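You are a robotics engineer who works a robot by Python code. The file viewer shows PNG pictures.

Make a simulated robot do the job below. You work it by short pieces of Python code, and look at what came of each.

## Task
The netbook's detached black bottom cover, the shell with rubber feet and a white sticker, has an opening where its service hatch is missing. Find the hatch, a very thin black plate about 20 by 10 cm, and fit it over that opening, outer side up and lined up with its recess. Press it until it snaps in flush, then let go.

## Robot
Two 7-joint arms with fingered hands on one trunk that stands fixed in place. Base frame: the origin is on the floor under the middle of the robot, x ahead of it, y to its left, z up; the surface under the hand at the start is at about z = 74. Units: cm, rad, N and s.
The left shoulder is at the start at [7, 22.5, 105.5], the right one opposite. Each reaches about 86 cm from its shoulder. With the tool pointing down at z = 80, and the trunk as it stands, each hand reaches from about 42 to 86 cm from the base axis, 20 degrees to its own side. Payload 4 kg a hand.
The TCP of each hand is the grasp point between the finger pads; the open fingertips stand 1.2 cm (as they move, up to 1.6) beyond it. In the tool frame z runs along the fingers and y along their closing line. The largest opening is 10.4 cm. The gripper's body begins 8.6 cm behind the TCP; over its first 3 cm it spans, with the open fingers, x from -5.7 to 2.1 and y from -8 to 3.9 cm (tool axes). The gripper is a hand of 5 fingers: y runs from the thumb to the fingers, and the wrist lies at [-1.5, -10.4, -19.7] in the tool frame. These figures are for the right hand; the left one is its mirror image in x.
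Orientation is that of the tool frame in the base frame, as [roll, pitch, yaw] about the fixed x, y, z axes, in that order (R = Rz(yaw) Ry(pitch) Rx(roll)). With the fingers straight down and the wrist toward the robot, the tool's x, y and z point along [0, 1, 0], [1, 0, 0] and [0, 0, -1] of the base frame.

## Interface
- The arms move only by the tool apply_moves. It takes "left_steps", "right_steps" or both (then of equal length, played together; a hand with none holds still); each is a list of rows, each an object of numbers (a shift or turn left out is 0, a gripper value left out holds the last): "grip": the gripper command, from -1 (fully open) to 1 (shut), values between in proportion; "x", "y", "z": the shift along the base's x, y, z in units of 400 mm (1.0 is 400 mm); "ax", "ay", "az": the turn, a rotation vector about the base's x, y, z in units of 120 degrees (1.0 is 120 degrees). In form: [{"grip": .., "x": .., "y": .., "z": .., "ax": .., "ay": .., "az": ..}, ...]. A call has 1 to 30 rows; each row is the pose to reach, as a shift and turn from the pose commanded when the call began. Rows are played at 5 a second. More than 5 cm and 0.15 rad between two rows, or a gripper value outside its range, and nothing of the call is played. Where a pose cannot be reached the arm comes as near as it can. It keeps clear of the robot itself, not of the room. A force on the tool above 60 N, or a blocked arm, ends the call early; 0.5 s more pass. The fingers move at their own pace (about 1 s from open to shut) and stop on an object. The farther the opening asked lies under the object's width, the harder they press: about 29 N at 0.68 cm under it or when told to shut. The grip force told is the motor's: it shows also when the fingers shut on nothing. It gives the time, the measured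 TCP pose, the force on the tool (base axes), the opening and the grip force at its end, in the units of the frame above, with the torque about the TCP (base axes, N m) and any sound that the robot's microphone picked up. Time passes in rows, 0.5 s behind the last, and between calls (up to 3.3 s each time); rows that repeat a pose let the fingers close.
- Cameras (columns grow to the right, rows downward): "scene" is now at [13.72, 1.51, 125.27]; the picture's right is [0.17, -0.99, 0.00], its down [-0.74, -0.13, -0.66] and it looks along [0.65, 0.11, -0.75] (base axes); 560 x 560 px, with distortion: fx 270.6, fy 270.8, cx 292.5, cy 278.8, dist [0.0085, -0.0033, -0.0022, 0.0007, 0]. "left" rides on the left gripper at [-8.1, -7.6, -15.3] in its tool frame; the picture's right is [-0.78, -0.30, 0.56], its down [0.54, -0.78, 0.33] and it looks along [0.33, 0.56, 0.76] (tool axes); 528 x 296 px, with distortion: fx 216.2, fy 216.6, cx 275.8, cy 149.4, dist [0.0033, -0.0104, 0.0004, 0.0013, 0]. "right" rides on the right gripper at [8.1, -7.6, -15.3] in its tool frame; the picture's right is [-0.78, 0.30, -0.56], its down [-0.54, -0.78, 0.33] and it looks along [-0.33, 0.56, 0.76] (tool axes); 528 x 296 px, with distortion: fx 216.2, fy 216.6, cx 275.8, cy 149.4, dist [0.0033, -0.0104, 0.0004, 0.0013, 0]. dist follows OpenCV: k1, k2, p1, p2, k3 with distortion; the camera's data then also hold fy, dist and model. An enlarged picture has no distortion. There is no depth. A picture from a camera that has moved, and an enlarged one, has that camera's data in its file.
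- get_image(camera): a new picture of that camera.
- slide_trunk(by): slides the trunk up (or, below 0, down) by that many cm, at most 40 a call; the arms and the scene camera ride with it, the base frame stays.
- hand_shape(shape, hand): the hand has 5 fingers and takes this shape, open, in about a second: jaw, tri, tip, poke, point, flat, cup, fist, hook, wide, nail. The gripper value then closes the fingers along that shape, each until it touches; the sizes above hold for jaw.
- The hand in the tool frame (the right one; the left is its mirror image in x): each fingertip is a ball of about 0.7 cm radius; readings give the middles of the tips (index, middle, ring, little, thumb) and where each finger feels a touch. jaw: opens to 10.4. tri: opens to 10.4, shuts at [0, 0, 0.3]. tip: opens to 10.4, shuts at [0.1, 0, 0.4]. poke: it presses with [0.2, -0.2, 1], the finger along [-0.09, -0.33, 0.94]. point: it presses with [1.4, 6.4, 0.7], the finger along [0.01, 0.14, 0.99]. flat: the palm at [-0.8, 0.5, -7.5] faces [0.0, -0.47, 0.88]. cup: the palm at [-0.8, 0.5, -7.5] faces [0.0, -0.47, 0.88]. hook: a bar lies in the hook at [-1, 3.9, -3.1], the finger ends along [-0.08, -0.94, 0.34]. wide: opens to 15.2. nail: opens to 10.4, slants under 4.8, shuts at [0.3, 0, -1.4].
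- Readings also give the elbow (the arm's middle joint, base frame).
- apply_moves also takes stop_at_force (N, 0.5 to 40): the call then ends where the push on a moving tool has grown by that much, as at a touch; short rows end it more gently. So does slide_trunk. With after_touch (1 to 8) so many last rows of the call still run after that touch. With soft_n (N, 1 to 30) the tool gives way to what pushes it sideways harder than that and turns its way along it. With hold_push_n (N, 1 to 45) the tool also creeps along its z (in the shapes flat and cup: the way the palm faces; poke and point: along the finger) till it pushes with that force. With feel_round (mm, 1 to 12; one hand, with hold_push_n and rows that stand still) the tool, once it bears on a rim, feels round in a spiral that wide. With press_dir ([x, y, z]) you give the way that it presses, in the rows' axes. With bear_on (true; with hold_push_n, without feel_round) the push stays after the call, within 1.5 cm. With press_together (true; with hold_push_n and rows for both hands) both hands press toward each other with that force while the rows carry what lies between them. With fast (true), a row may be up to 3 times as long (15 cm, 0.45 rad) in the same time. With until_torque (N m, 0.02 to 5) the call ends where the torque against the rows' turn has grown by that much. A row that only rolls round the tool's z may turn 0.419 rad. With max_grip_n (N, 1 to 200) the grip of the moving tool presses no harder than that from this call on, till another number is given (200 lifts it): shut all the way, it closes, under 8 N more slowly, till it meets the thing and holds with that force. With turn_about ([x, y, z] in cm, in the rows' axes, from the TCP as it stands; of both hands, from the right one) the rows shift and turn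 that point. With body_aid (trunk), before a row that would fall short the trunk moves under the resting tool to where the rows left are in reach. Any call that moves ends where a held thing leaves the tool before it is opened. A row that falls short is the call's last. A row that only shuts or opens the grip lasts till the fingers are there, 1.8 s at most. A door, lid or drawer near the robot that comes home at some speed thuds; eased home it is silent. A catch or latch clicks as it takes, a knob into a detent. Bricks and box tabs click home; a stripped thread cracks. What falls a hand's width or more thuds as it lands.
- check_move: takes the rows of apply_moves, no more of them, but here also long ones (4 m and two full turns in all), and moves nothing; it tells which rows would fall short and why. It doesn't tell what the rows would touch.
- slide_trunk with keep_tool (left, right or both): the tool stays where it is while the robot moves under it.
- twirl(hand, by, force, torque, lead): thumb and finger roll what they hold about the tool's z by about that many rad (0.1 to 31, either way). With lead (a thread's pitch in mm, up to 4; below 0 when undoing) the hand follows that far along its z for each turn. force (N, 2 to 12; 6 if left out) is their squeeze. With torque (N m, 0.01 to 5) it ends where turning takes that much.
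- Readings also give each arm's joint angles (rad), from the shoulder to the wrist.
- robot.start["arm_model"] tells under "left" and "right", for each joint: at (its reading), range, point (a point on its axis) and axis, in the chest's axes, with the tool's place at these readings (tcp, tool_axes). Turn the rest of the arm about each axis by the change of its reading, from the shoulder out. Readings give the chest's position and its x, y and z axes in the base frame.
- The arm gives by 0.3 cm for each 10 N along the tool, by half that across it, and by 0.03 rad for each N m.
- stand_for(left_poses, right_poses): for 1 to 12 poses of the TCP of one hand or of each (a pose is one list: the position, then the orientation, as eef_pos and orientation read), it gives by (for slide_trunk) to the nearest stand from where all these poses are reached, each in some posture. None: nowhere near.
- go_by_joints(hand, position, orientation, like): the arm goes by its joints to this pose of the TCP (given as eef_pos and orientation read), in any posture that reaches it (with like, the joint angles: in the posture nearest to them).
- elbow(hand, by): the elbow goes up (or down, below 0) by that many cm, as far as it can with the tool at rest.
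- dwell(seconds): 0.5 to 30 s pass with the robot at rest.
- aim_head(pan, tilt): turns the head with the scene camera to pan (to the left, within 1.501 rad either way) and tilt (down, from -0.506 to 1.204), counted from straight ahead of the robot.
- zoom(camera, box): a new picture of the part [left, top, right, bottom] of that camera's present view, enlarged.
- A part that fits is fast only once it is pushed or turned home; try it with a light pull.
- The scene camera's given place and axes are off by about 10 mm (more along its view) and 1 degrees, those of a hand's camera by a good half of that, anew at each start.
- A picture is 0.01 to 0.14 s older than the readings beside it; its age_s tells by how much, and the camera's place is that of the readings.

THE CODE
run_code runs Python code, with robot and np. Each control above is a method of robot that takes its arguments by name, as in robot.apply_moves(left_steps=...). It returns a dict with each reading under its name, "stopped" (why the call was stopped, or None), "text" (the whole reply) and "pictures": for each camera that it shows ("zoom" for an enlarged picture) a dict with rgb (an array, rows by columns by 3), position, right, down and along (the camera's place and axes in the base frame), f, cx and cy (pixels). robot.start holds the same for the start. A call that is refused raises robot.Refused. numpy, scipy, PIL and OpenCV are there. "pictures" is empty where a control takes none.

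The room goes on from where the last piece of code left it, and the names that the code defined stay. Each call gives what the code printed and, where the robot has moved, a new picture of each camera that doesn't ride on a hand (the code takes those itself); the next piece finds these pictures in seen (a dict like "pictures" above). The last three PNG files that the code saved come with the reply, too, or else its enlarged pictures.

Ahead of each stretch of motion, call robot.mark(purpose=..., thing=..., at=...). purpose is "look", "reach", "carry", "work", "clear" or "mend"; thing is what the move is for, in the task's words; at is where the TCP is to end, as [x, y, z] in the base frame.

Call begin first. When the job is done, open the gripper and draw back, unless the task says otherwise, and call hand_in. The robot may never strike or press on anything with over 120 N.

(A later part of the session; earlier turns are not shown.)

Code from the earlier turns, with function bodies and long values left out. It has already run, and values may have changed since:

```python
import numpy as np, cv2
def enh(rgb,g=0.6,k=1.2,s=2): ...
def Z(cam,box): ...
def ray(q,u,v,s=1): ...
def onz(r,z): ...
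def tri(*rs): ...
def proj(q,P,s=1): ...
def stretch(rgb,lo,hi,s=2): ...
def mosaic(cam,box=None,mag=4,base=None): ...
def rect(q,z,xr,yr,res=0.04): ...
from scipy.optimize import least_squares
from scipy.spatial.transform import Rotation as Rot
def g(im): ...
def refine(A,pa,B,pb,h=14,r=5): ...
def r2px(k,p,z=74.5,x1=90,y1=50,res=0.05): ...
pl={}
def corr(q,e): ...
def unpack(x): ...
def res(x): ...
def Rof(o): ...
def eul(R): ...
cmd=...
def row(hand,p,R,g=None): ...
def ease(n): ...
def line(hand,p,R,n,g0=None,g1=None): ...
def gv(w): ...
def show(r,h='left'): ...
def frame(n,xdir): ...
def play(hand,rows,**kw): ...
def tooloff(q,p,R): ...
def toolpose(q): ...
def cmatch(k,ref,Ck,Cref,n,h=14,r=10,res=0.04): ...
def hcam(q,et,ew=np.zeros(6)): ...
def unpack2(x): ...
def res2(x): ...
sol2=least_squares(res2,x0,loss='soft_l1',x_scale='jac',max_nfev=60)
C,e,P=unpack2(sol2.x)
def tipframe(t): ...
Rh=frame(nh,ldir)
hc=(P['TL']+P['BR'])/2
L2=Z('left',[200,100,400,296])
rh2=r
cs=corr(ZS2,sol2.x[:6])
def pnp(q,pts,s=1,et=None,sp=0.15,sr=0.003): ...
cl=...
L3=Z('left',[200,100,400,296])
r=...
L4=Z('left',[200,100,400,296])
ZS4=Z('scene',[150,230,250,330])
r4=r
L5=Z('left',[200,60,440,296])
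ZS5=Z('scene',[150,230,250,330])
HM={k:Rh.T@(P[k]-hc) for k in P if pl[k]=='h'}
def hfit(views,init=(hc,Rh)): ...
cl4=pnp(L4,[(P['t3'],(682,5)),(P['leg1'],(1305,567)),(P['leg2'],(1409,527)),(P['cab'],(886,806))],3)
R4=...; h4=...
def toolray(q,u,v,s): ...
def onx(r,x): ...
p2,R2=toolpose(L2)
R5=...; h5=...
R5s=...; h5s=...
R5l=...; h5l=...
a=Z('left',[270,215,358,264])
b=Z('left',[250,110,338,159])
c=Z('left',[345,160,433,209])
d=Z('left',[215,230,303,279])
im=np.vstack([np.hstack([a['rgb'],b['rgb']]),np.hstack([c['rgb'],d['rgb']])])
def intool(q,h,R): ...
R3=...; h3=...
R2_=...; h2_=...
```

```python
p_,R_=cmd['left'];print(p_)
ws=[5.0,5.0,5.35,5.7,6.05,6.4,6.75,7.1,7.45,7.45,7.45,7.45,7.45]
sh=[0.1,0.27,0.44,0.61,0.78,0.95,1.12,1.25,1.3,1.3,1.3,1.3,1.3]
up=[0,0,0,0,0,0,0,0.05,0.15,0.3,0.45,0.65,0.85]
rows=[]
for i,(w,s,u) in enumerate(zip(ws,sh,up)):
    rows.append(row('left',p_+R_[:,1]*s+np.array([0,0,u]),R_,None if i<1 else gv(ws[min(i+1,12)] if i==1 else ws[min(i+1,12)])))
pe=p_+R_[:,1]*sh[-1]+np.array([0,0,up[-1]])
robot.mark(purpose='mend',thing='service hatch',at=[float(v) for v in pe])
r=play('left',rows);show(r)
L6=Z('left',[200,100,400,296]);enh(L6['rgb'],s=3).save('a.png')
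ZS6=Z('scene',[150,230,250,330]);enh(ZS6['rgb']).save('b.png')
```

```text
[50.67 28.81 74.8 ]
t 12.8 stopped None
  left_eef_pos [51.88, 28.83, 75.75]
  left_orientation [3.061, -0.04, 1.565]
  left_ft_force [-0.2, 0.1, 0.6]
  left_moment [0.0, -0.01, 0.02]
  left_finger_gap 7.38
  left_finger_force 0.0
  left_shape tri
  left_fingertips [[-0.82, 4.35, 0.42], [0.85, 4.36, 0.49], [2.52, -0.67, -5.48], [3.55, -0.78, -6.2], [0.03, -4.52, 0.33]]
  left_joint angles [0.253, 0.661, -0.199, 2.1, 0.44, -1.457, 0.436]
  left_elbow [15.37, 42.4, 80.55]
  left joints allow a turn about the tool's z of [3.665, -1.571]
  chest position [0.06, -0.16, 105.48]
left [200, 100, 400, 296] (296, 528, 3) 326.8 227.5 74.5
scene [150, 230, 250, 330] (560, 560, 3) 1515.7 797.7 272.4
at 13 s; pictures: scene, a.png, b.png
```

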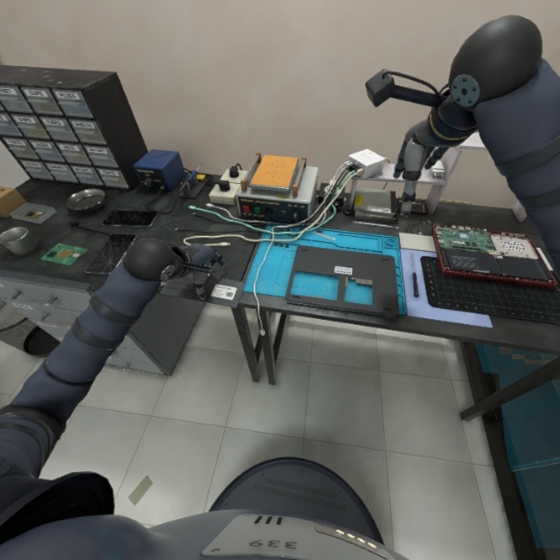

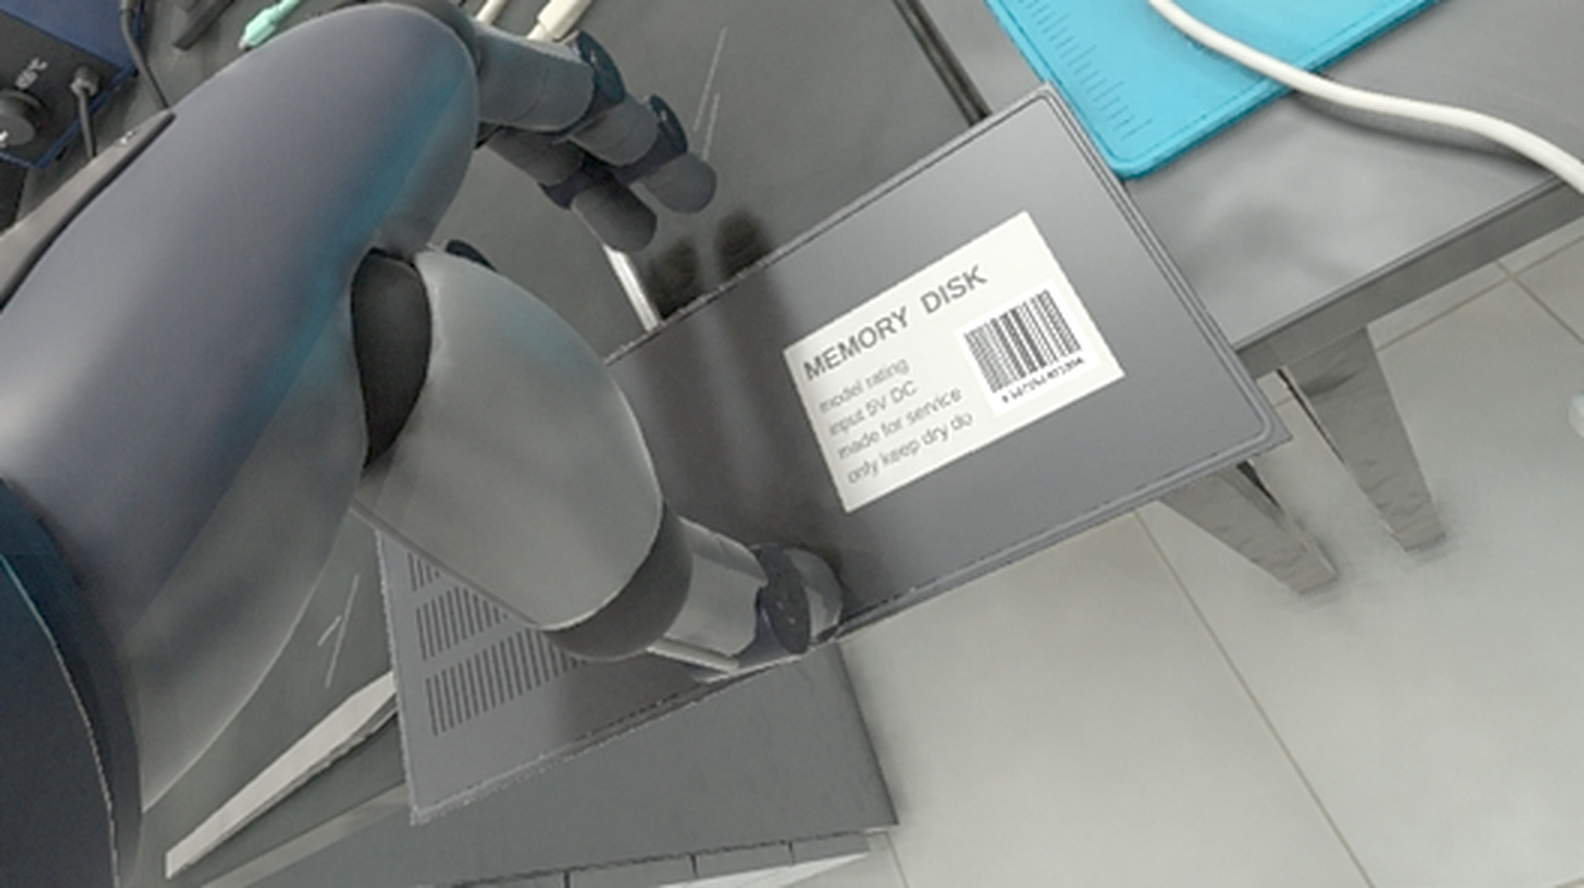

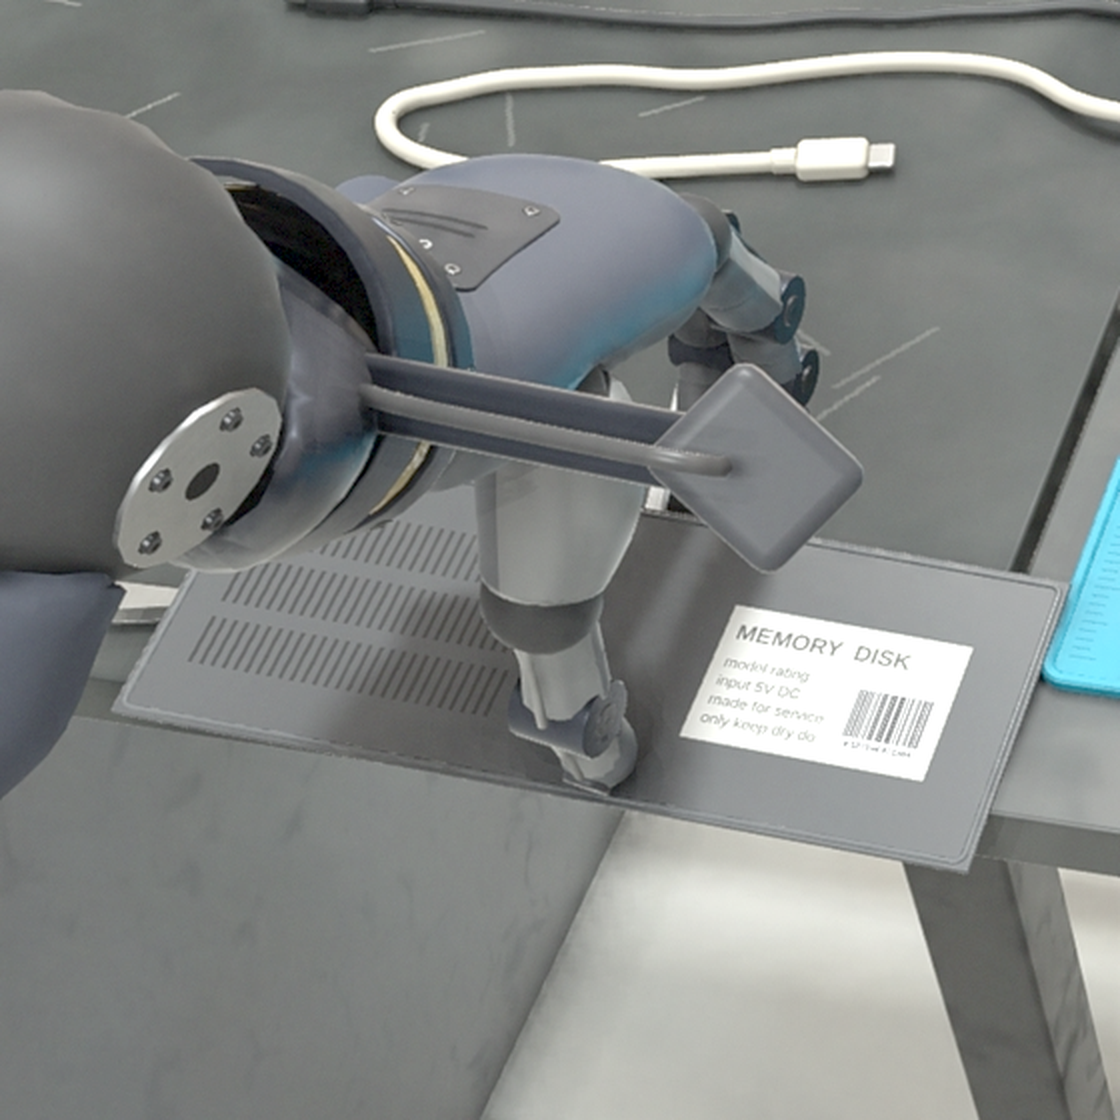

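```python
r6=r
sd=dict(l1=(734,605),l2=(973,646),l3=(923,782),l4=(680,736),TR=(1070,585),BR=(969,872),BL=(111,711))
ld=dict(l1=(782,350),l2=(1025,210),l3=(1126,374),l4=(846,513),TR=(1047,81),BR=(1293,438),BL=(413,824),v4=(433,734))
cs6=corr(ZS6,sol2.x[:6])
for views in ([(cs6,2,sd)],[(hcam(L6,sol2.x[6:12]),3,ld)],[(cs6,2,sd),(hcam(L6,sol2.x[6:12]),3,ld)]):
    h6,R6=hfit(views);print(h6,R6[:,0],R6[:,1],{k:(h6+R6@HM[k]).round(2) for k in('TL','TR','BL','BR')})
print(toolpose(L6)[0],cmd['left'][0])
print('edge',[onz(ray(hcam(L6,sol2.x[6:12]),*uv,3),73.7) for uv in ((1240,347),(1560,182),(205,886),(400,782))])
a=Z('left',[210,240,298,289]);b=Z('left',[260,120,348,169]);c=Z('left',[345,110,433,159]);d=Z('left',[345,175,433,224])
im=np.vstack([np.hstack([a['rgb'],b['rgb']]),np.hstack([c['rgb'],d['rgb']])]);stretch(im,5,120,1.5).save('a.png')
```

```text
res [ 0.9  0.  -0.1  0.3  0.5  0.2  0.4  1.2 -0.4 -0.8 -0.9 -0.4 -0.3 -0.3]
[50.823 30.501 74.031] [0.014 0.999 0.041] [ 0.994 -0.018  0.107] {'TL': array([54.6 , 39.93, 74.81]), 'TR': array([54.33, 20.92, 74.03]), 'BL': array([47.31, 40.08, 74.03]), 'BR': array([47.05, 21.07, 73.25])}
res [ 0.2 -0.1 -0.2 -0.4 -0.2  0.6  0.7  0.1  0.9 -0.6 -1.1 -0.  -0.6 -0.5
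  0.4  1.4]
[50.745 30.476 74.277] [0.023 0.999 0.035] [ 0.995 -0.026  0.099] {'TL': array([54.6 , 39.88, 74.97]), 'TR': array([54.17, 20.87, 74.31]), 'BL': array([47.31, 40.08, 74.25]), 'BR': array([46.88, 21.07, 73.58])}
res [ 0.6 -0.7 -0.3  0.1  0.1  0.2 -0.2  0.7 -0.4 -1.  -1.3 -0.1 -1.5 -1.8
  1.  -0.   0.2 -0.2  0.4  0.3  2.1 -0.3  0.9  0.  -1.  -0.8  0.5 -0.2
  1.3  1.7]
[50.775 30.474 74.157] [0.016 0.999 0.045] [ 0.994 -0.021  0.111] {'TL': array([54.57, 39.9 , 74.99]), 'TR': array([54.26, 20.89, 74.13]), 'BL': array([47.29, 40.06, 74.18]), 'BR': array([46.98, 21.05, 73.32])}
[51.951 28.925 75.71 ] [51.966 28.796 75.756]
edge [array([48.355, 20.897, 73.7  ]), array([48.338, 16.331, 73.7  ]), array([48.338, 48.895, 73.7  ]), array([48.393, 41.036, 73.7  ])]
left [210, 240, 298, 289] (296, 528, 3) 1295.2 395.3 -540.6
left [260, 120, 348, 169] (296, 528, 3) 1297.9 95.0 177.1
left [345, 110, 433, 159] (296, 528, 3) 1297.9 -414.7 237.6
left [345, 175, 433, 224] (296, 528, 3) 1297.9 -414.7 -151.7
at 13 s; pictures: a.png
```

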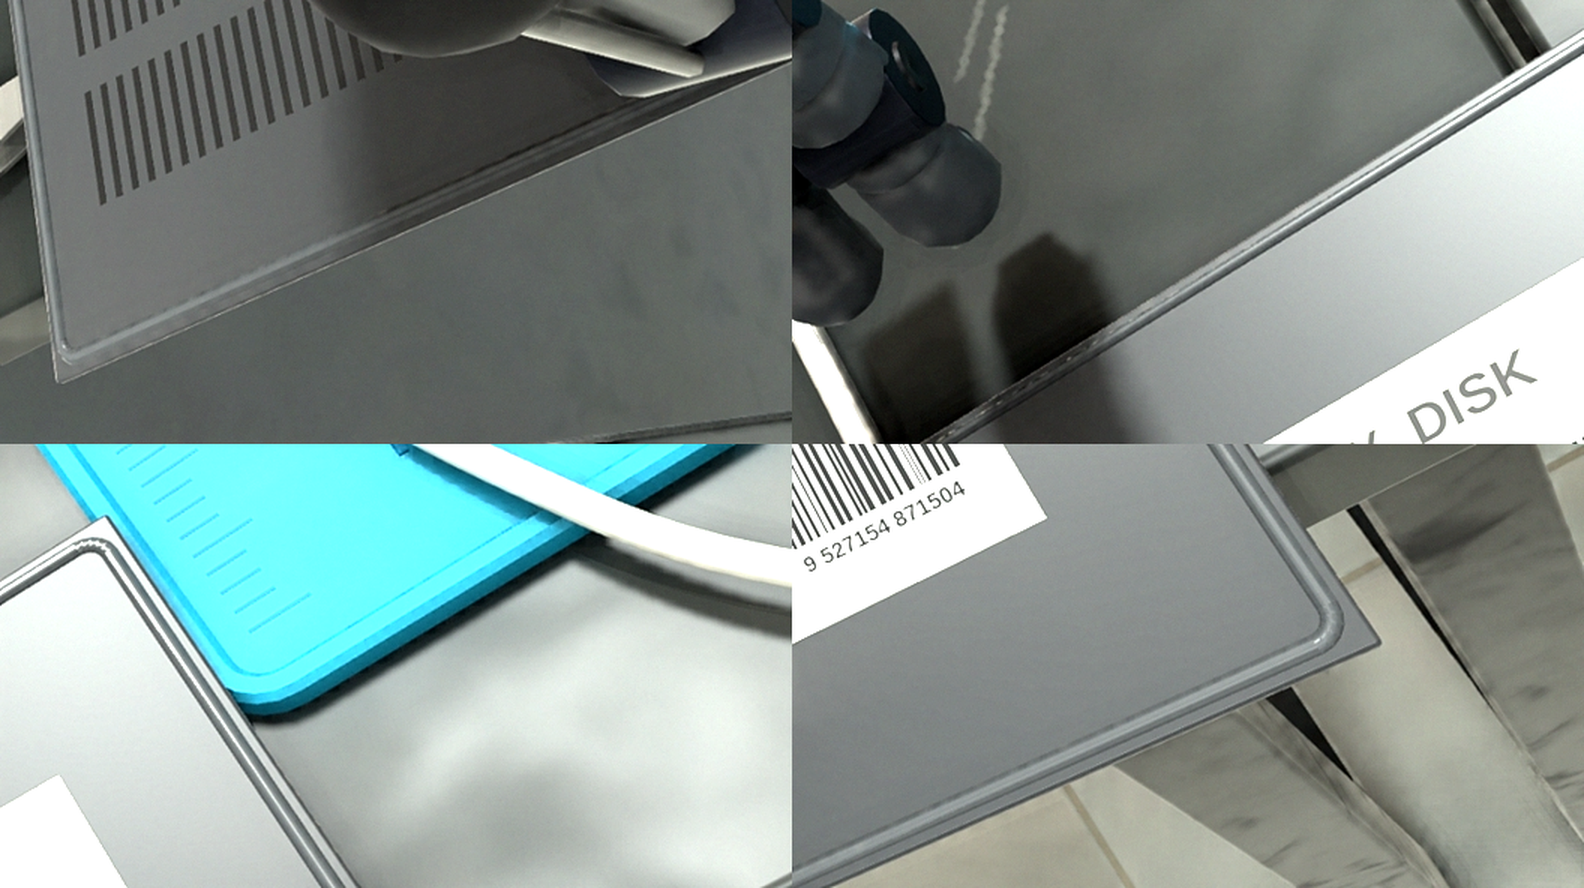

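```python
def Rp(deg,yaw=0.012): return frame([-np.sin(np.radians(deg)),0,np.cos(np.radians(deg))],[yaw,1,0])
def byfing(fx,fz,w,R,y=28.8): # TCP pose that puts the finger tips' middle at fx,fz
    p=np.array([fx,y,fz])-R@np.array([0,w/2+0.68,0.43]);return p
p_,R_=cmd['left']
way=[(56.3,75.75,7.9,None),(56.45,75.75,8.7,6),(56.3,75.6,9.0,8.5),(56.0,75.3,9.0,11.5),(55.7,75.0,9.0,14),(55.4,74.85,9.0,15),(55.15,74.82,8.65,15),(54.85,74.82,8.3,15),(54.55,74.82,7.95,15),(54.25,74.82,7.95,15),(53.95,74.82,7.95,15),(53.7,74.82,7.95,15),(53.5,74.82,7.95,15),(53.42,74.82,7.95,15),(53.42,74.82,7.95,15),(53.6,74.82,7.95,15)]
rows=[]
for i,(fx,fz,w,a) in enumerate(way):
    R=R_ if a is None else Rp(a);p=byfing(fx,fz,w,R)
    rows.append(row('left',p,R,gv(w if i<5 else way[min(i,len(way)-1)][2])))
    print(p.round(2),(p+R@np.array([0,-w/2-0.72,0.35])).round(2))
print(robot.check_move(left_steps=rows)['text'])
robot.mark(purpose='mend',thing='service hatch',at=[float(v) for v in p])
r=play('left',rows,stop_at_force=5);show(r);r7=r
L7=Z('left',[200,100,400,296]);enh(L7['rgb'],s=3).save('a.png')
ZS7=Z('scene',[150,230,250,330]);enh(ZS7['rgb']).save('b.png')
```

```text
[51.65 28.83 75.8 ] [47.02 28.9  75.07]
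[51.4  28.86 75.65] [46.4  28.92 74.77]
[51.11 28.86 75.26] [46.   28.92 74.14]
[50.84 28.86 74.69] [45.79 28.92 73.31]
[50.57 28.86 74.16] [45.59 28.92 72.56]
[50.29 28.86 73.92] [45.33 28.92 72.24]
[50.2  28.86 73.94] [45.42 28.92 72.3 ]
[50.07 28.86 73.99] [45.46 28.91 72.39]
[49.94 28.85 74.03] [45.5  28.91 72.48]
[49.64 28.85 74.03] [45.2  28.91 72.48]
[49.34 28.85 74.03] [44.9  28.91 72.48]
[49.09 28.85 74.03] [44.65 28.91 72.48]
[48.89 28.85 74.03] [44.45 28.91 72.48]
[48.81 28.85 74.03] [44.37 28.91 72.48]
[48.81 28.85 74.03] [44.37 28.91 72.48]
[48.99 28.85 74.03] [44.55 28.91 72.48]
every row is in reach
left fingertips at the last pose, as now bent (base frame): [[53.2, 28.0, 74.9], [53.3, 29.7, 74.9], [46.8, 31.3, 79.3], [46.6, 32.4, 79.9], [44.6, 28.8, 72.7]]
t 16.8 stopped None
  left_eef_pos [48.93, 28.91, 74.13]
  left_orientation [2.88, -0.001, 1.566]
  left_ft_force [-0.1, 0.0, 0.2]
  left_moment [0.02, -0.03, 0.03]
  left_finger_gap 8.17
  left_finger_force 0.1
  left_shape tri
  left_fingertips [[-0.81, 4.78, 0.4], [0.91, 4.73, 0.44], [2.5, -0.68, -5.61], [3.55, -0.78, -6.2], [-0.03, -4.77, 0.31]]
  left_joint angles [-0.056, 0.663, -0.077, 2.236, 0.319, -1.173, 0.476]
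  left_elbow [7.43, 42.41, 79.04]
  left joints allow a turn about the tool's z of [4.014, -1.745]
  chest position [0.07, -0.16, 105.48]
left [200, 100, 400, 296] (296, 528, 3) 326.8 227.5 74.5
scene [150, 230, 250, 330] (560, 560, 3) 1515.7 797.7 272.4
at 17 s; pictures: scene, a.png, b.png
```

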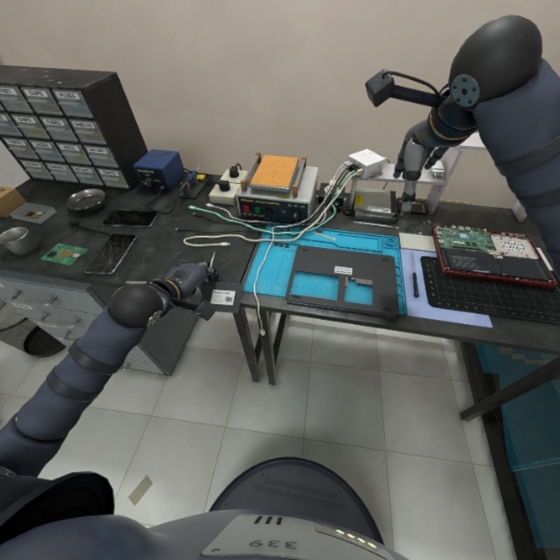

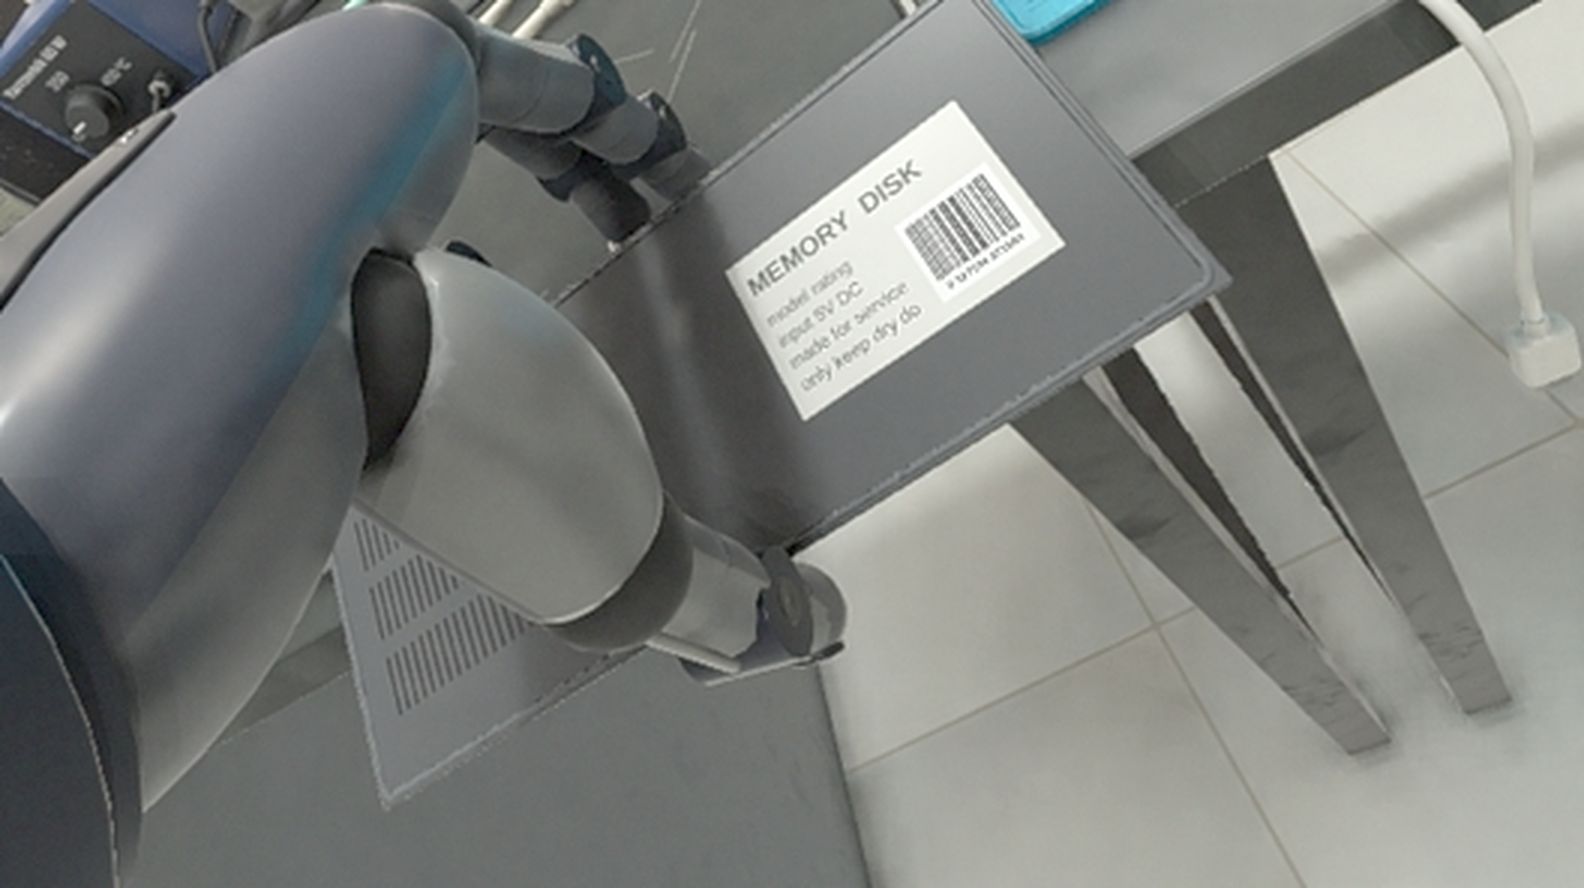

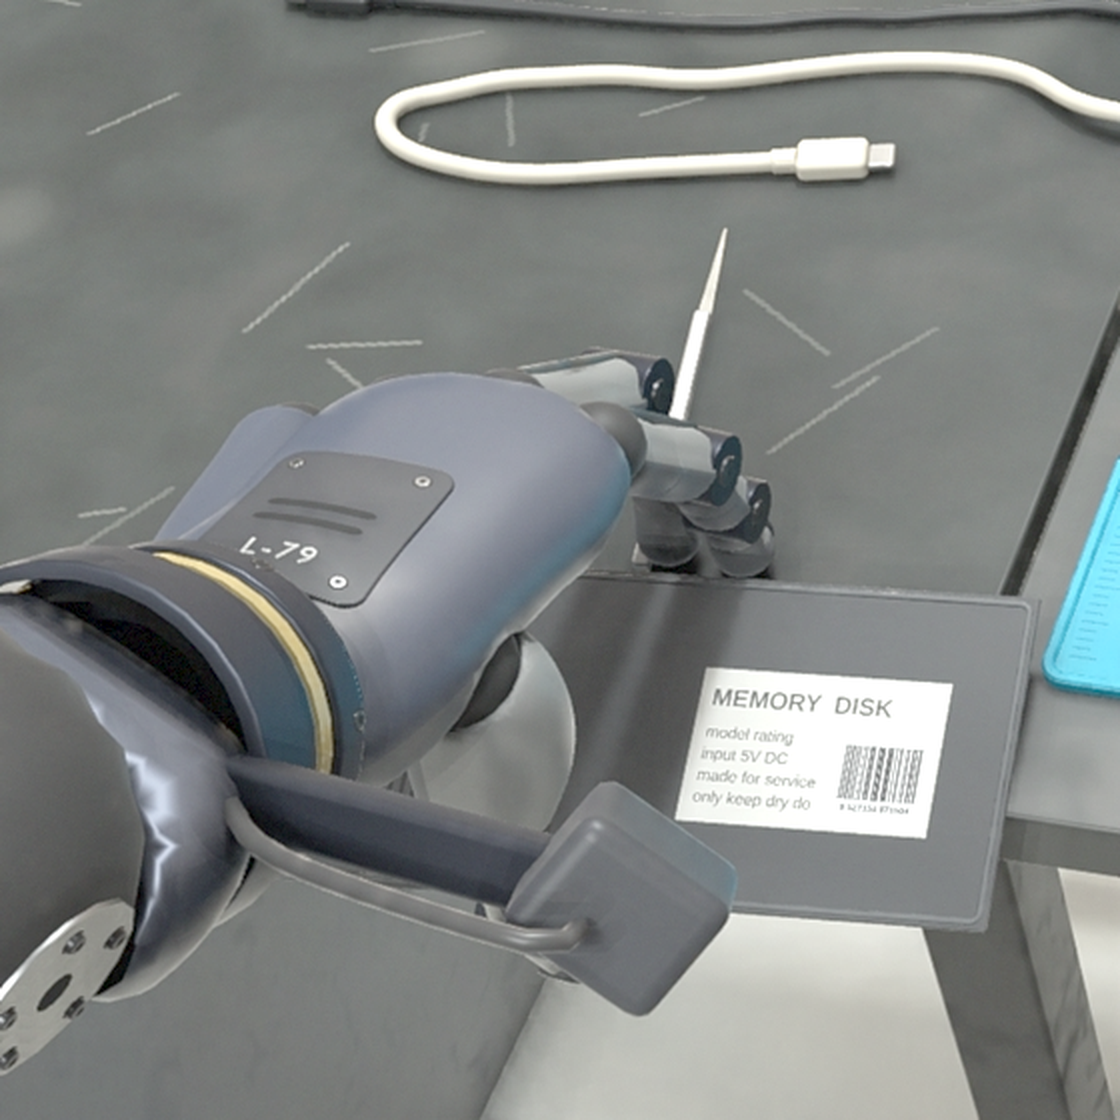

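```python
sd=dict(l1=(706,668),l2=(953,684),l3=(925,838),l4=(676,820),TR=(1039,597),BR=(986,933))
ld=dict(l1=(725,272),l2=(955,100),l3=(1065,244),l4=(806,420),BR=(1233,279),BL=(386,810),v4=(399,714))
cs7=corr(ZS7,sol2.x[:6])
for views in ([(cs7,2,sd)],[(cs7,2,sd),(hcam(L7,sol2.x[6:12]),3,ld)],[(hcam(L7,sol2.x[6:12]),3,ld)]):
    h7,R7=hfit(views);print(h7,R7[:,0],R7[:,1],{k:(h7+R7@HM[k]).round(2) for k in('TL','TR','BL','BR')})
print(intool(L7,h7,R7));print(toolpose(L7)[0],cmd['left'][0])
a=Z('left',[270,215,358,264]);b=Z('left',[260,120,348,169])
c=Z('scene',[185,255,235,305])
stretch(np.hstack([a['rgb'],b['rgb']]),5,120,1.5).save('a.png');stretch(c['rgb'],5,120,2).save('b.png')
```

```text
res [-0.  -0.8 -0.3 -0.8  0.8  0.8  0.   1.   0.2  0.6 -0.6 -0.8]
[48.682 30.183 73.866] [-0.075  0.997 -0.018] [0.936 0.077 0.344] {'TL': array([51.4 , 39.95, 74.95]), 'TR': array([52.83, 20.97, 75.3 ]), 'BL': array([44.54, 39.39, 72.44]), 'BR': array([45.97, 20.42, 72.78])}
res [ 0.7 -1.6  0.2 -1.5  0.6 -0.  -0.  -0.   1.   0.  -1.2 -1.6 -0.   0.3
 -0.6 -0.2  1.1  1.4 -0.1  1.7  0.3  1.9 -0.5 -0.1  0.8  1.8]
[48.662 30.119 73.977] [-0.067  0.997 -0.028] [0.941 0.072 0.33 ] {'TL': array([51.48, 39.87, 74.92]), 'TR': array([52.74, 20.89, 75.45]), 'BL': array([44.58, 39.35, 72.51]), 'BR': array([45.85, 20.37, 73.03])}
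res [ 0.6 -0.3 -0.5 -0.5  0.7  0.1  0.1  0.4 -0.5  0.1 -0.9 -0.7  0.7  1.1]
[48.748 30.11  73.929] [-0.072  0.997 -0.024] [0.947 0.075 0.313] {'TL': array([51.54, 39.87, 74.85]), 'TR': array([52.9, 20.9, 75.3]), 'BL': array([44.6 , 39.32, 72.56]), 'BR': array([45.96, 20.35, 73.01])}
(array([ 1.247, -0.178,  0.023]), array([[ 0.997,  0.079, -0.003],
       [-0.078,  0.995,  0.059],
       [ 0.007, -0.058,  0.998]]), {'far': array([ 0.  ,  3.59, -0.2 ]), 'near': array([ 0.  , -3.75,  0.23])})
[48.911 28.862 73.993] [48.993 28.854 74.031]
left [270, 215, 358, 264] (296, 528, 3) 1299.2 35.0 -391.9
left [260, 120, 348, 169] (296, 528, 3) 1297.9 95.0 177.1
scene [185, 255, 235, 305] (560, 560, 3) 3026.3 1202.8 265.8
at 17 s; pictures: a.png, b.png
```

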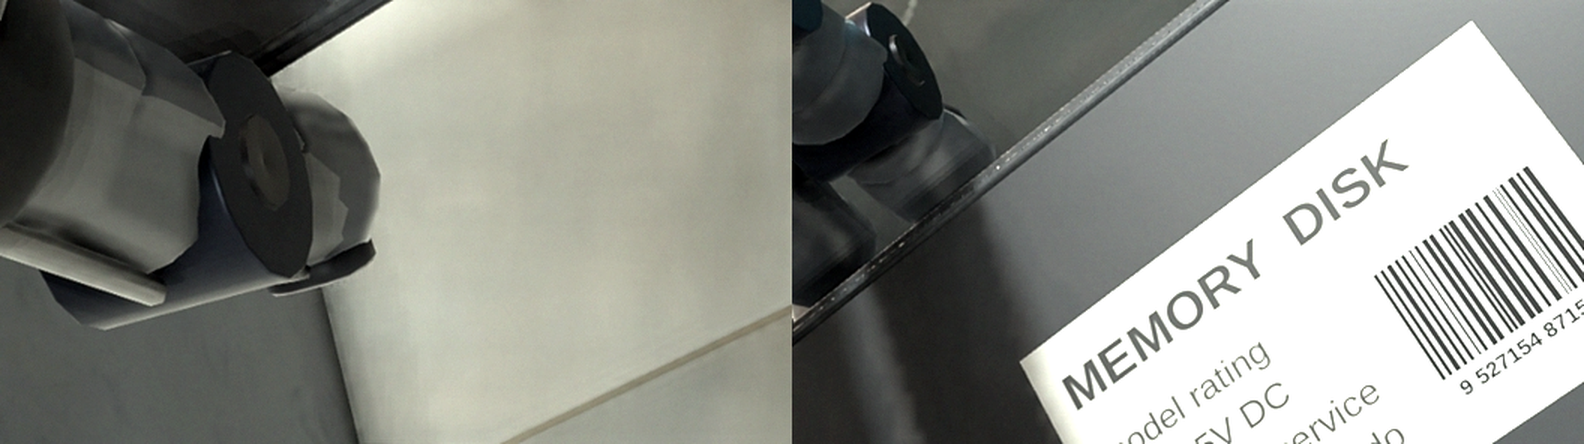

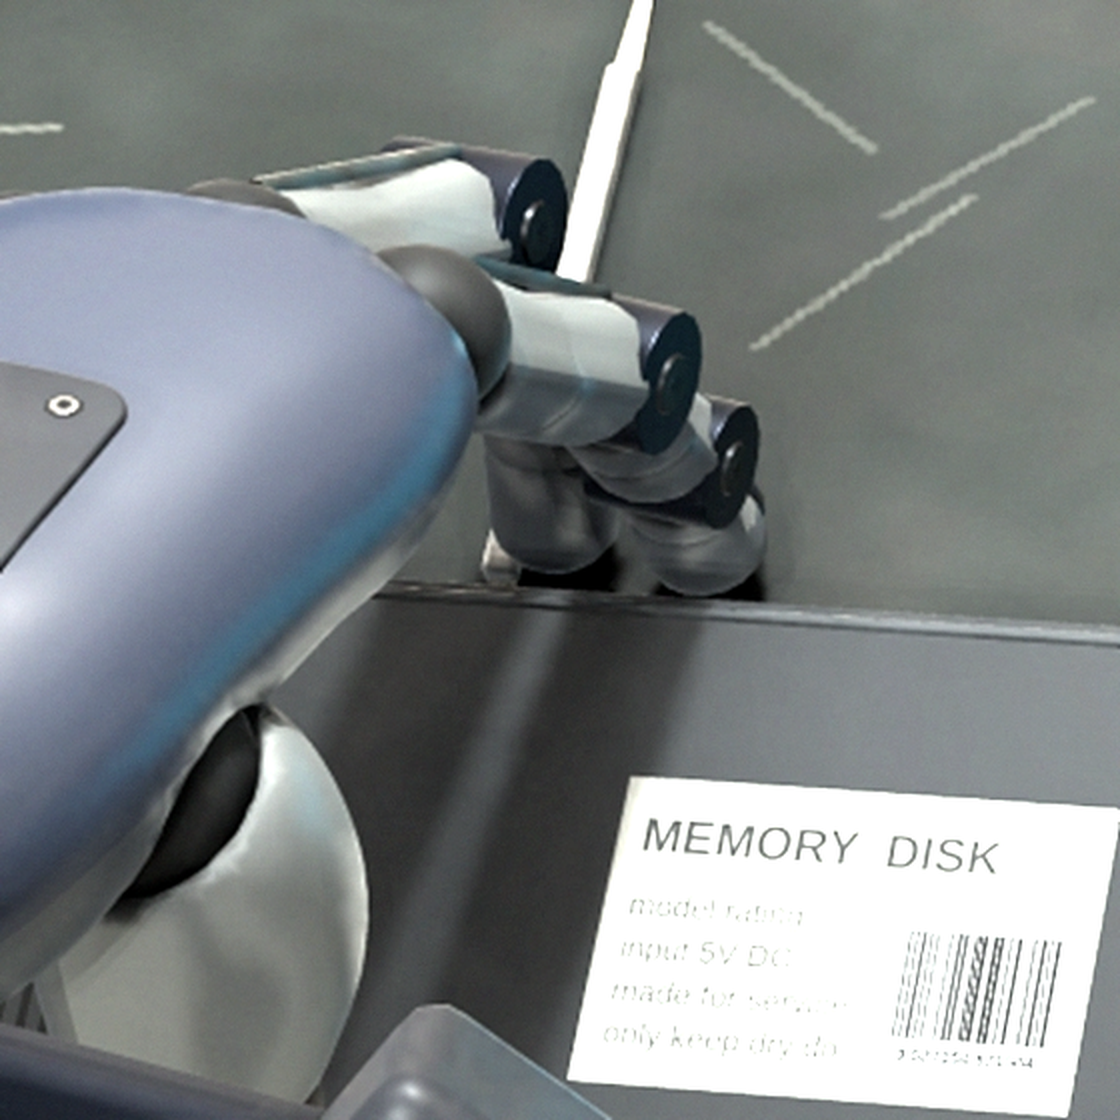

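```python
p_,R_=cmd['left']
fmid=p_+R_@np.array([0,4.7,0.43])
pitch=np.radians(19.3)
xd=np.array([-0.068,0.997,-0.02]);yd=np.array([np.cos(pitch),0.072,np.sin(pitch)]);yd-=xd*(yd@xd)/(xd@xd)
Rg=frame(-np.cross(xd,yd),xd);print(Rg)
pg=fmid+np.array([-0.08,0,-0.02])-Rg@np.array([0,4.7,0.43])
hh=Rg.T@(h7+(p_-toolpose(L7)[0])*0.5-pg);RR=Rg.T@R7
print(pg,[(hh+RR[:,1]*s-RR[:,0]*hh[0]).round(2) for s in(3.664,-3.664)])
robot.mark(purpose='reach',thing='service hatch',at=[float(v) for v in pg])
rows=line('left',pg,Rg,4)+[row('left',pg,Rg,gv(w)) for w in (7.6,7.25,6.9,6.9,6.9)]
r=play('left',rows,max_grip_n=5);show(r);r8=r
L8=Z('left',[200,100,400,296]);enh(L8['rgb'],s=3).save('a.png')
ZS8=Z('scene',[150,230,250,330]);enh(ZS8['rgb']).save('b.png')
```

```text
[[-0.068  0.941  0.33 ]
 [ 0.997  0.071  0.004]
 [-0.02   0.33  -0.944]]
[48.997 28.465 73.668] [array([ 0.02,  3.68, -0.27]), array([-0.02, -3.64, -0.4 ])]
t 20.0 stopped None
  left_eef_pos [48.93, 28.45, 73.78]
  left_orientation [2.804, 0.019, 1.643]
  left_ft_force [0.7, 0.5, 2.7]
  left_mean force [0.85, 0.12, 1.73]
  left_moment [0.07, -0.09, 0.01]
  left_finger_gap 6.87
  left_finger_force 0.6
  left_shape tri
  left_fingertips [[-0.92, 4.09, 0.34], [0.92, 3.98, 0.43], [2.5, -0.59, -6.1], [3.63, -0.67, -6.62], [-0.21, -4.17, 0.27]]
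  left_touch [[-0.95, 3.81, -0.55], [1.31, 4.01, 1.24], None, None, [-0.09, -3.63, -0.66]]
  left_joint angles [-0.113, 0.585, -0.072, 2.258, 0.164, -1.119, 0.538]
  left_elbow [5.68, 40.54, 78.05]
  left joints allow a turn about the tool's z of [4.189, -1.396]
  chest position [0.03, -0.18, 105.48]
left [200, 100, 400, 296] (296, 528, 3) 326.8 227.5 74.5
scene [150, 230, 250, 330] (560, 560, 3) 1515.7 797.7 272.4
at 20 s; pictures: scene, a.png, b.png
```

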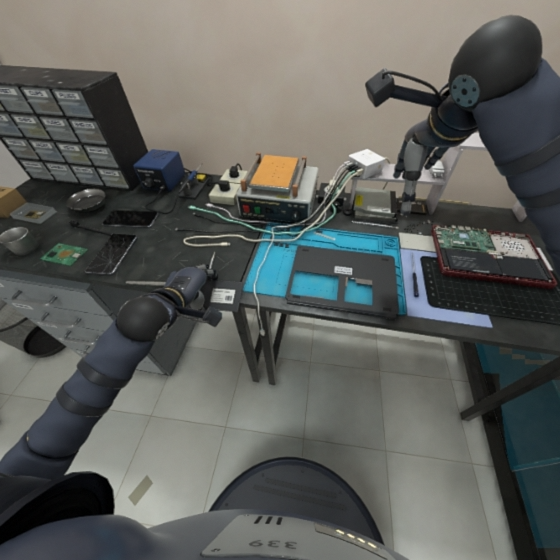

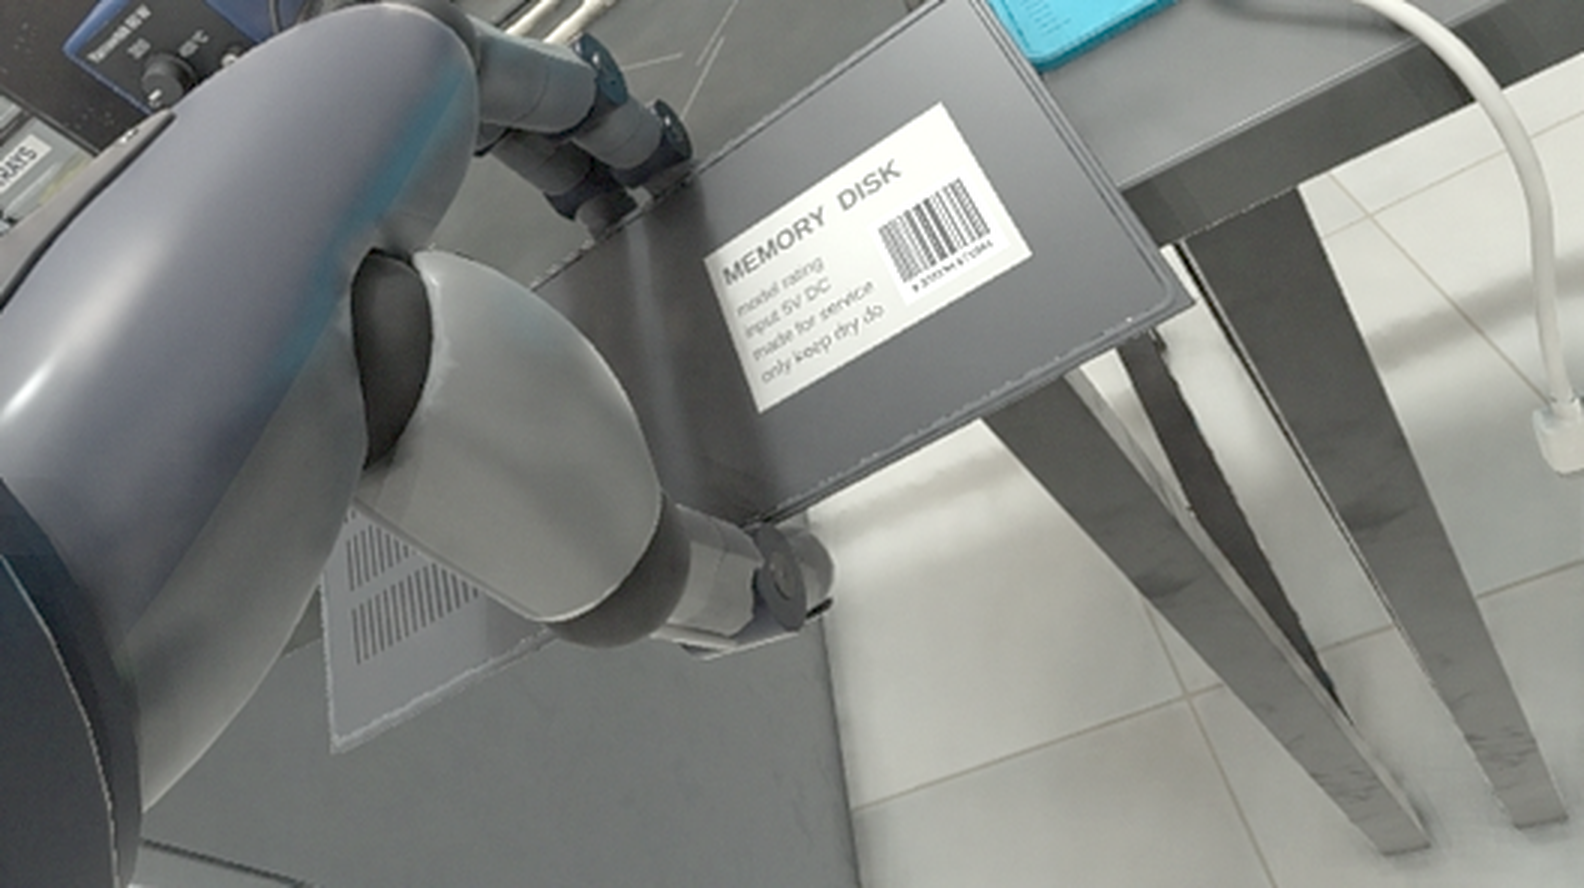

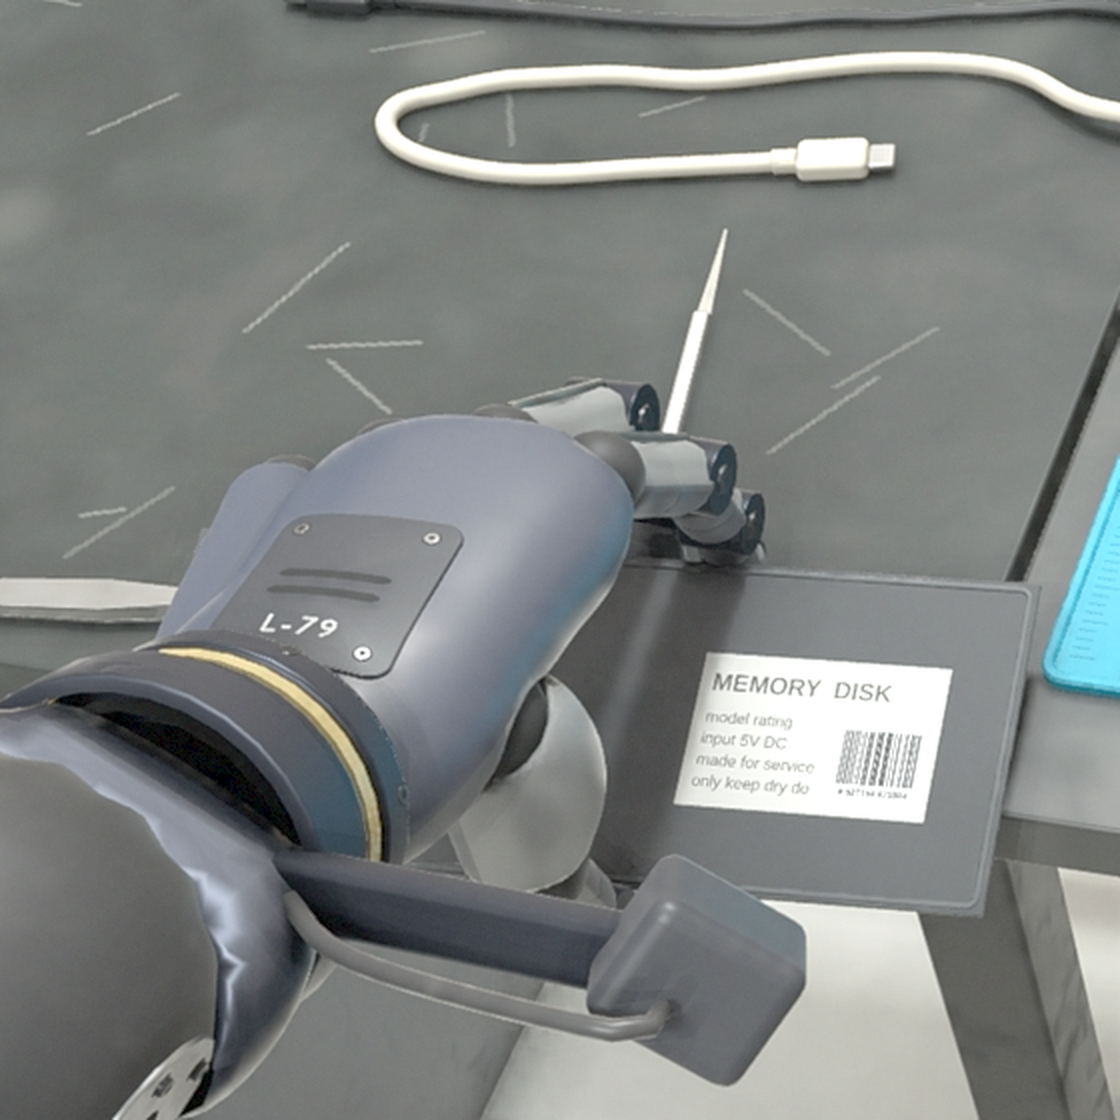

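```python
p_,R_=cmd['left']
pa=p_+np.array([0,0,0.1])
robot.mark(purpose='reach',thing='service hatch',at=[float(v) for v in pa])
r=play('left',[row('left',pa,R_,gv(6.3))]*3,max_grip_n=5);show(r)
ok=r['left_finger_gap']>6.45 and r['left_finger_force']>3
if ok:
    pb=pa+np.array([2.0,-0.5,2.6]);Rb=frame([-0.14,0,1],[-0.04,1,0])
    robot.mark(purpose='carry',thing='service hatch',at=[float(v) for v in pb])
    p0,R0=cmd['left'];rv=Rot.from_matrix(Rb@R0.T).as_rotvec()
    rows=[row('left',p0+np.array([2.0*a,-0.5*a,2.6*b]),Rot.from_rotvec(rv*a).as_matrix()@R0) for a,b in ((0.0,0.12),(0.12,0.38),(0.4,0.68),(0.78,0.92),(1,1))]
    r=play('left',rows);show(r)
r9=r
L9=Z('left',[200,100,400,296]);enh(L9['rgb'],s=3).save('a.png')
ZS9=Z('scene',[150,220,250,320]);enh(ZS9['rgb']).save('b.png')
```

```text
t 21.1 stopped None
  left_eef_pos [48.94, 28.5, 73.98]
  left_orientation [2.807, 0.019, 1.644]
  left_ft_force [1.5, -0.1, 1.6]
  left_mean force [1.03, -0.02, 1.78]
  left_moment [0.06, -0.12, -0.02]
  left_finger_gap 6.32
  left_finger_force 2.4
  left_shape tri
  left_fingertips [[-0.76, 4.0, 0.36], [0.85, 3.81, 0.38], [2.46, -0.67, -6.37], [3.6, -0.64, -6.86], [0.04, -3.89, 0.3]]
  left_touch [[-0.83, 3.88, -0.71], [1.19, 3.82, 0.96], None, None, [-0.16, -3.5, -0.72]]
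  left_joint angles [-0.112, 0.585, -0.072, 2.258, 0.166, -1.122, 0.538]
  left_elbow [5.76, 40.76, 78.23]
  left joints allow a turn about the tool's z of [4.189, -1.396]
  chest position [0.04, -0.17, 105.48]
left [200, 100, 400, 296] (296, 528, 3) 326.8 227.5 74.5
scene [150, 220, 250, 320] (560, 560, 3) 1515.7 797.7 328.4
at 21 s; pictures: scene, a.png, b.png
```

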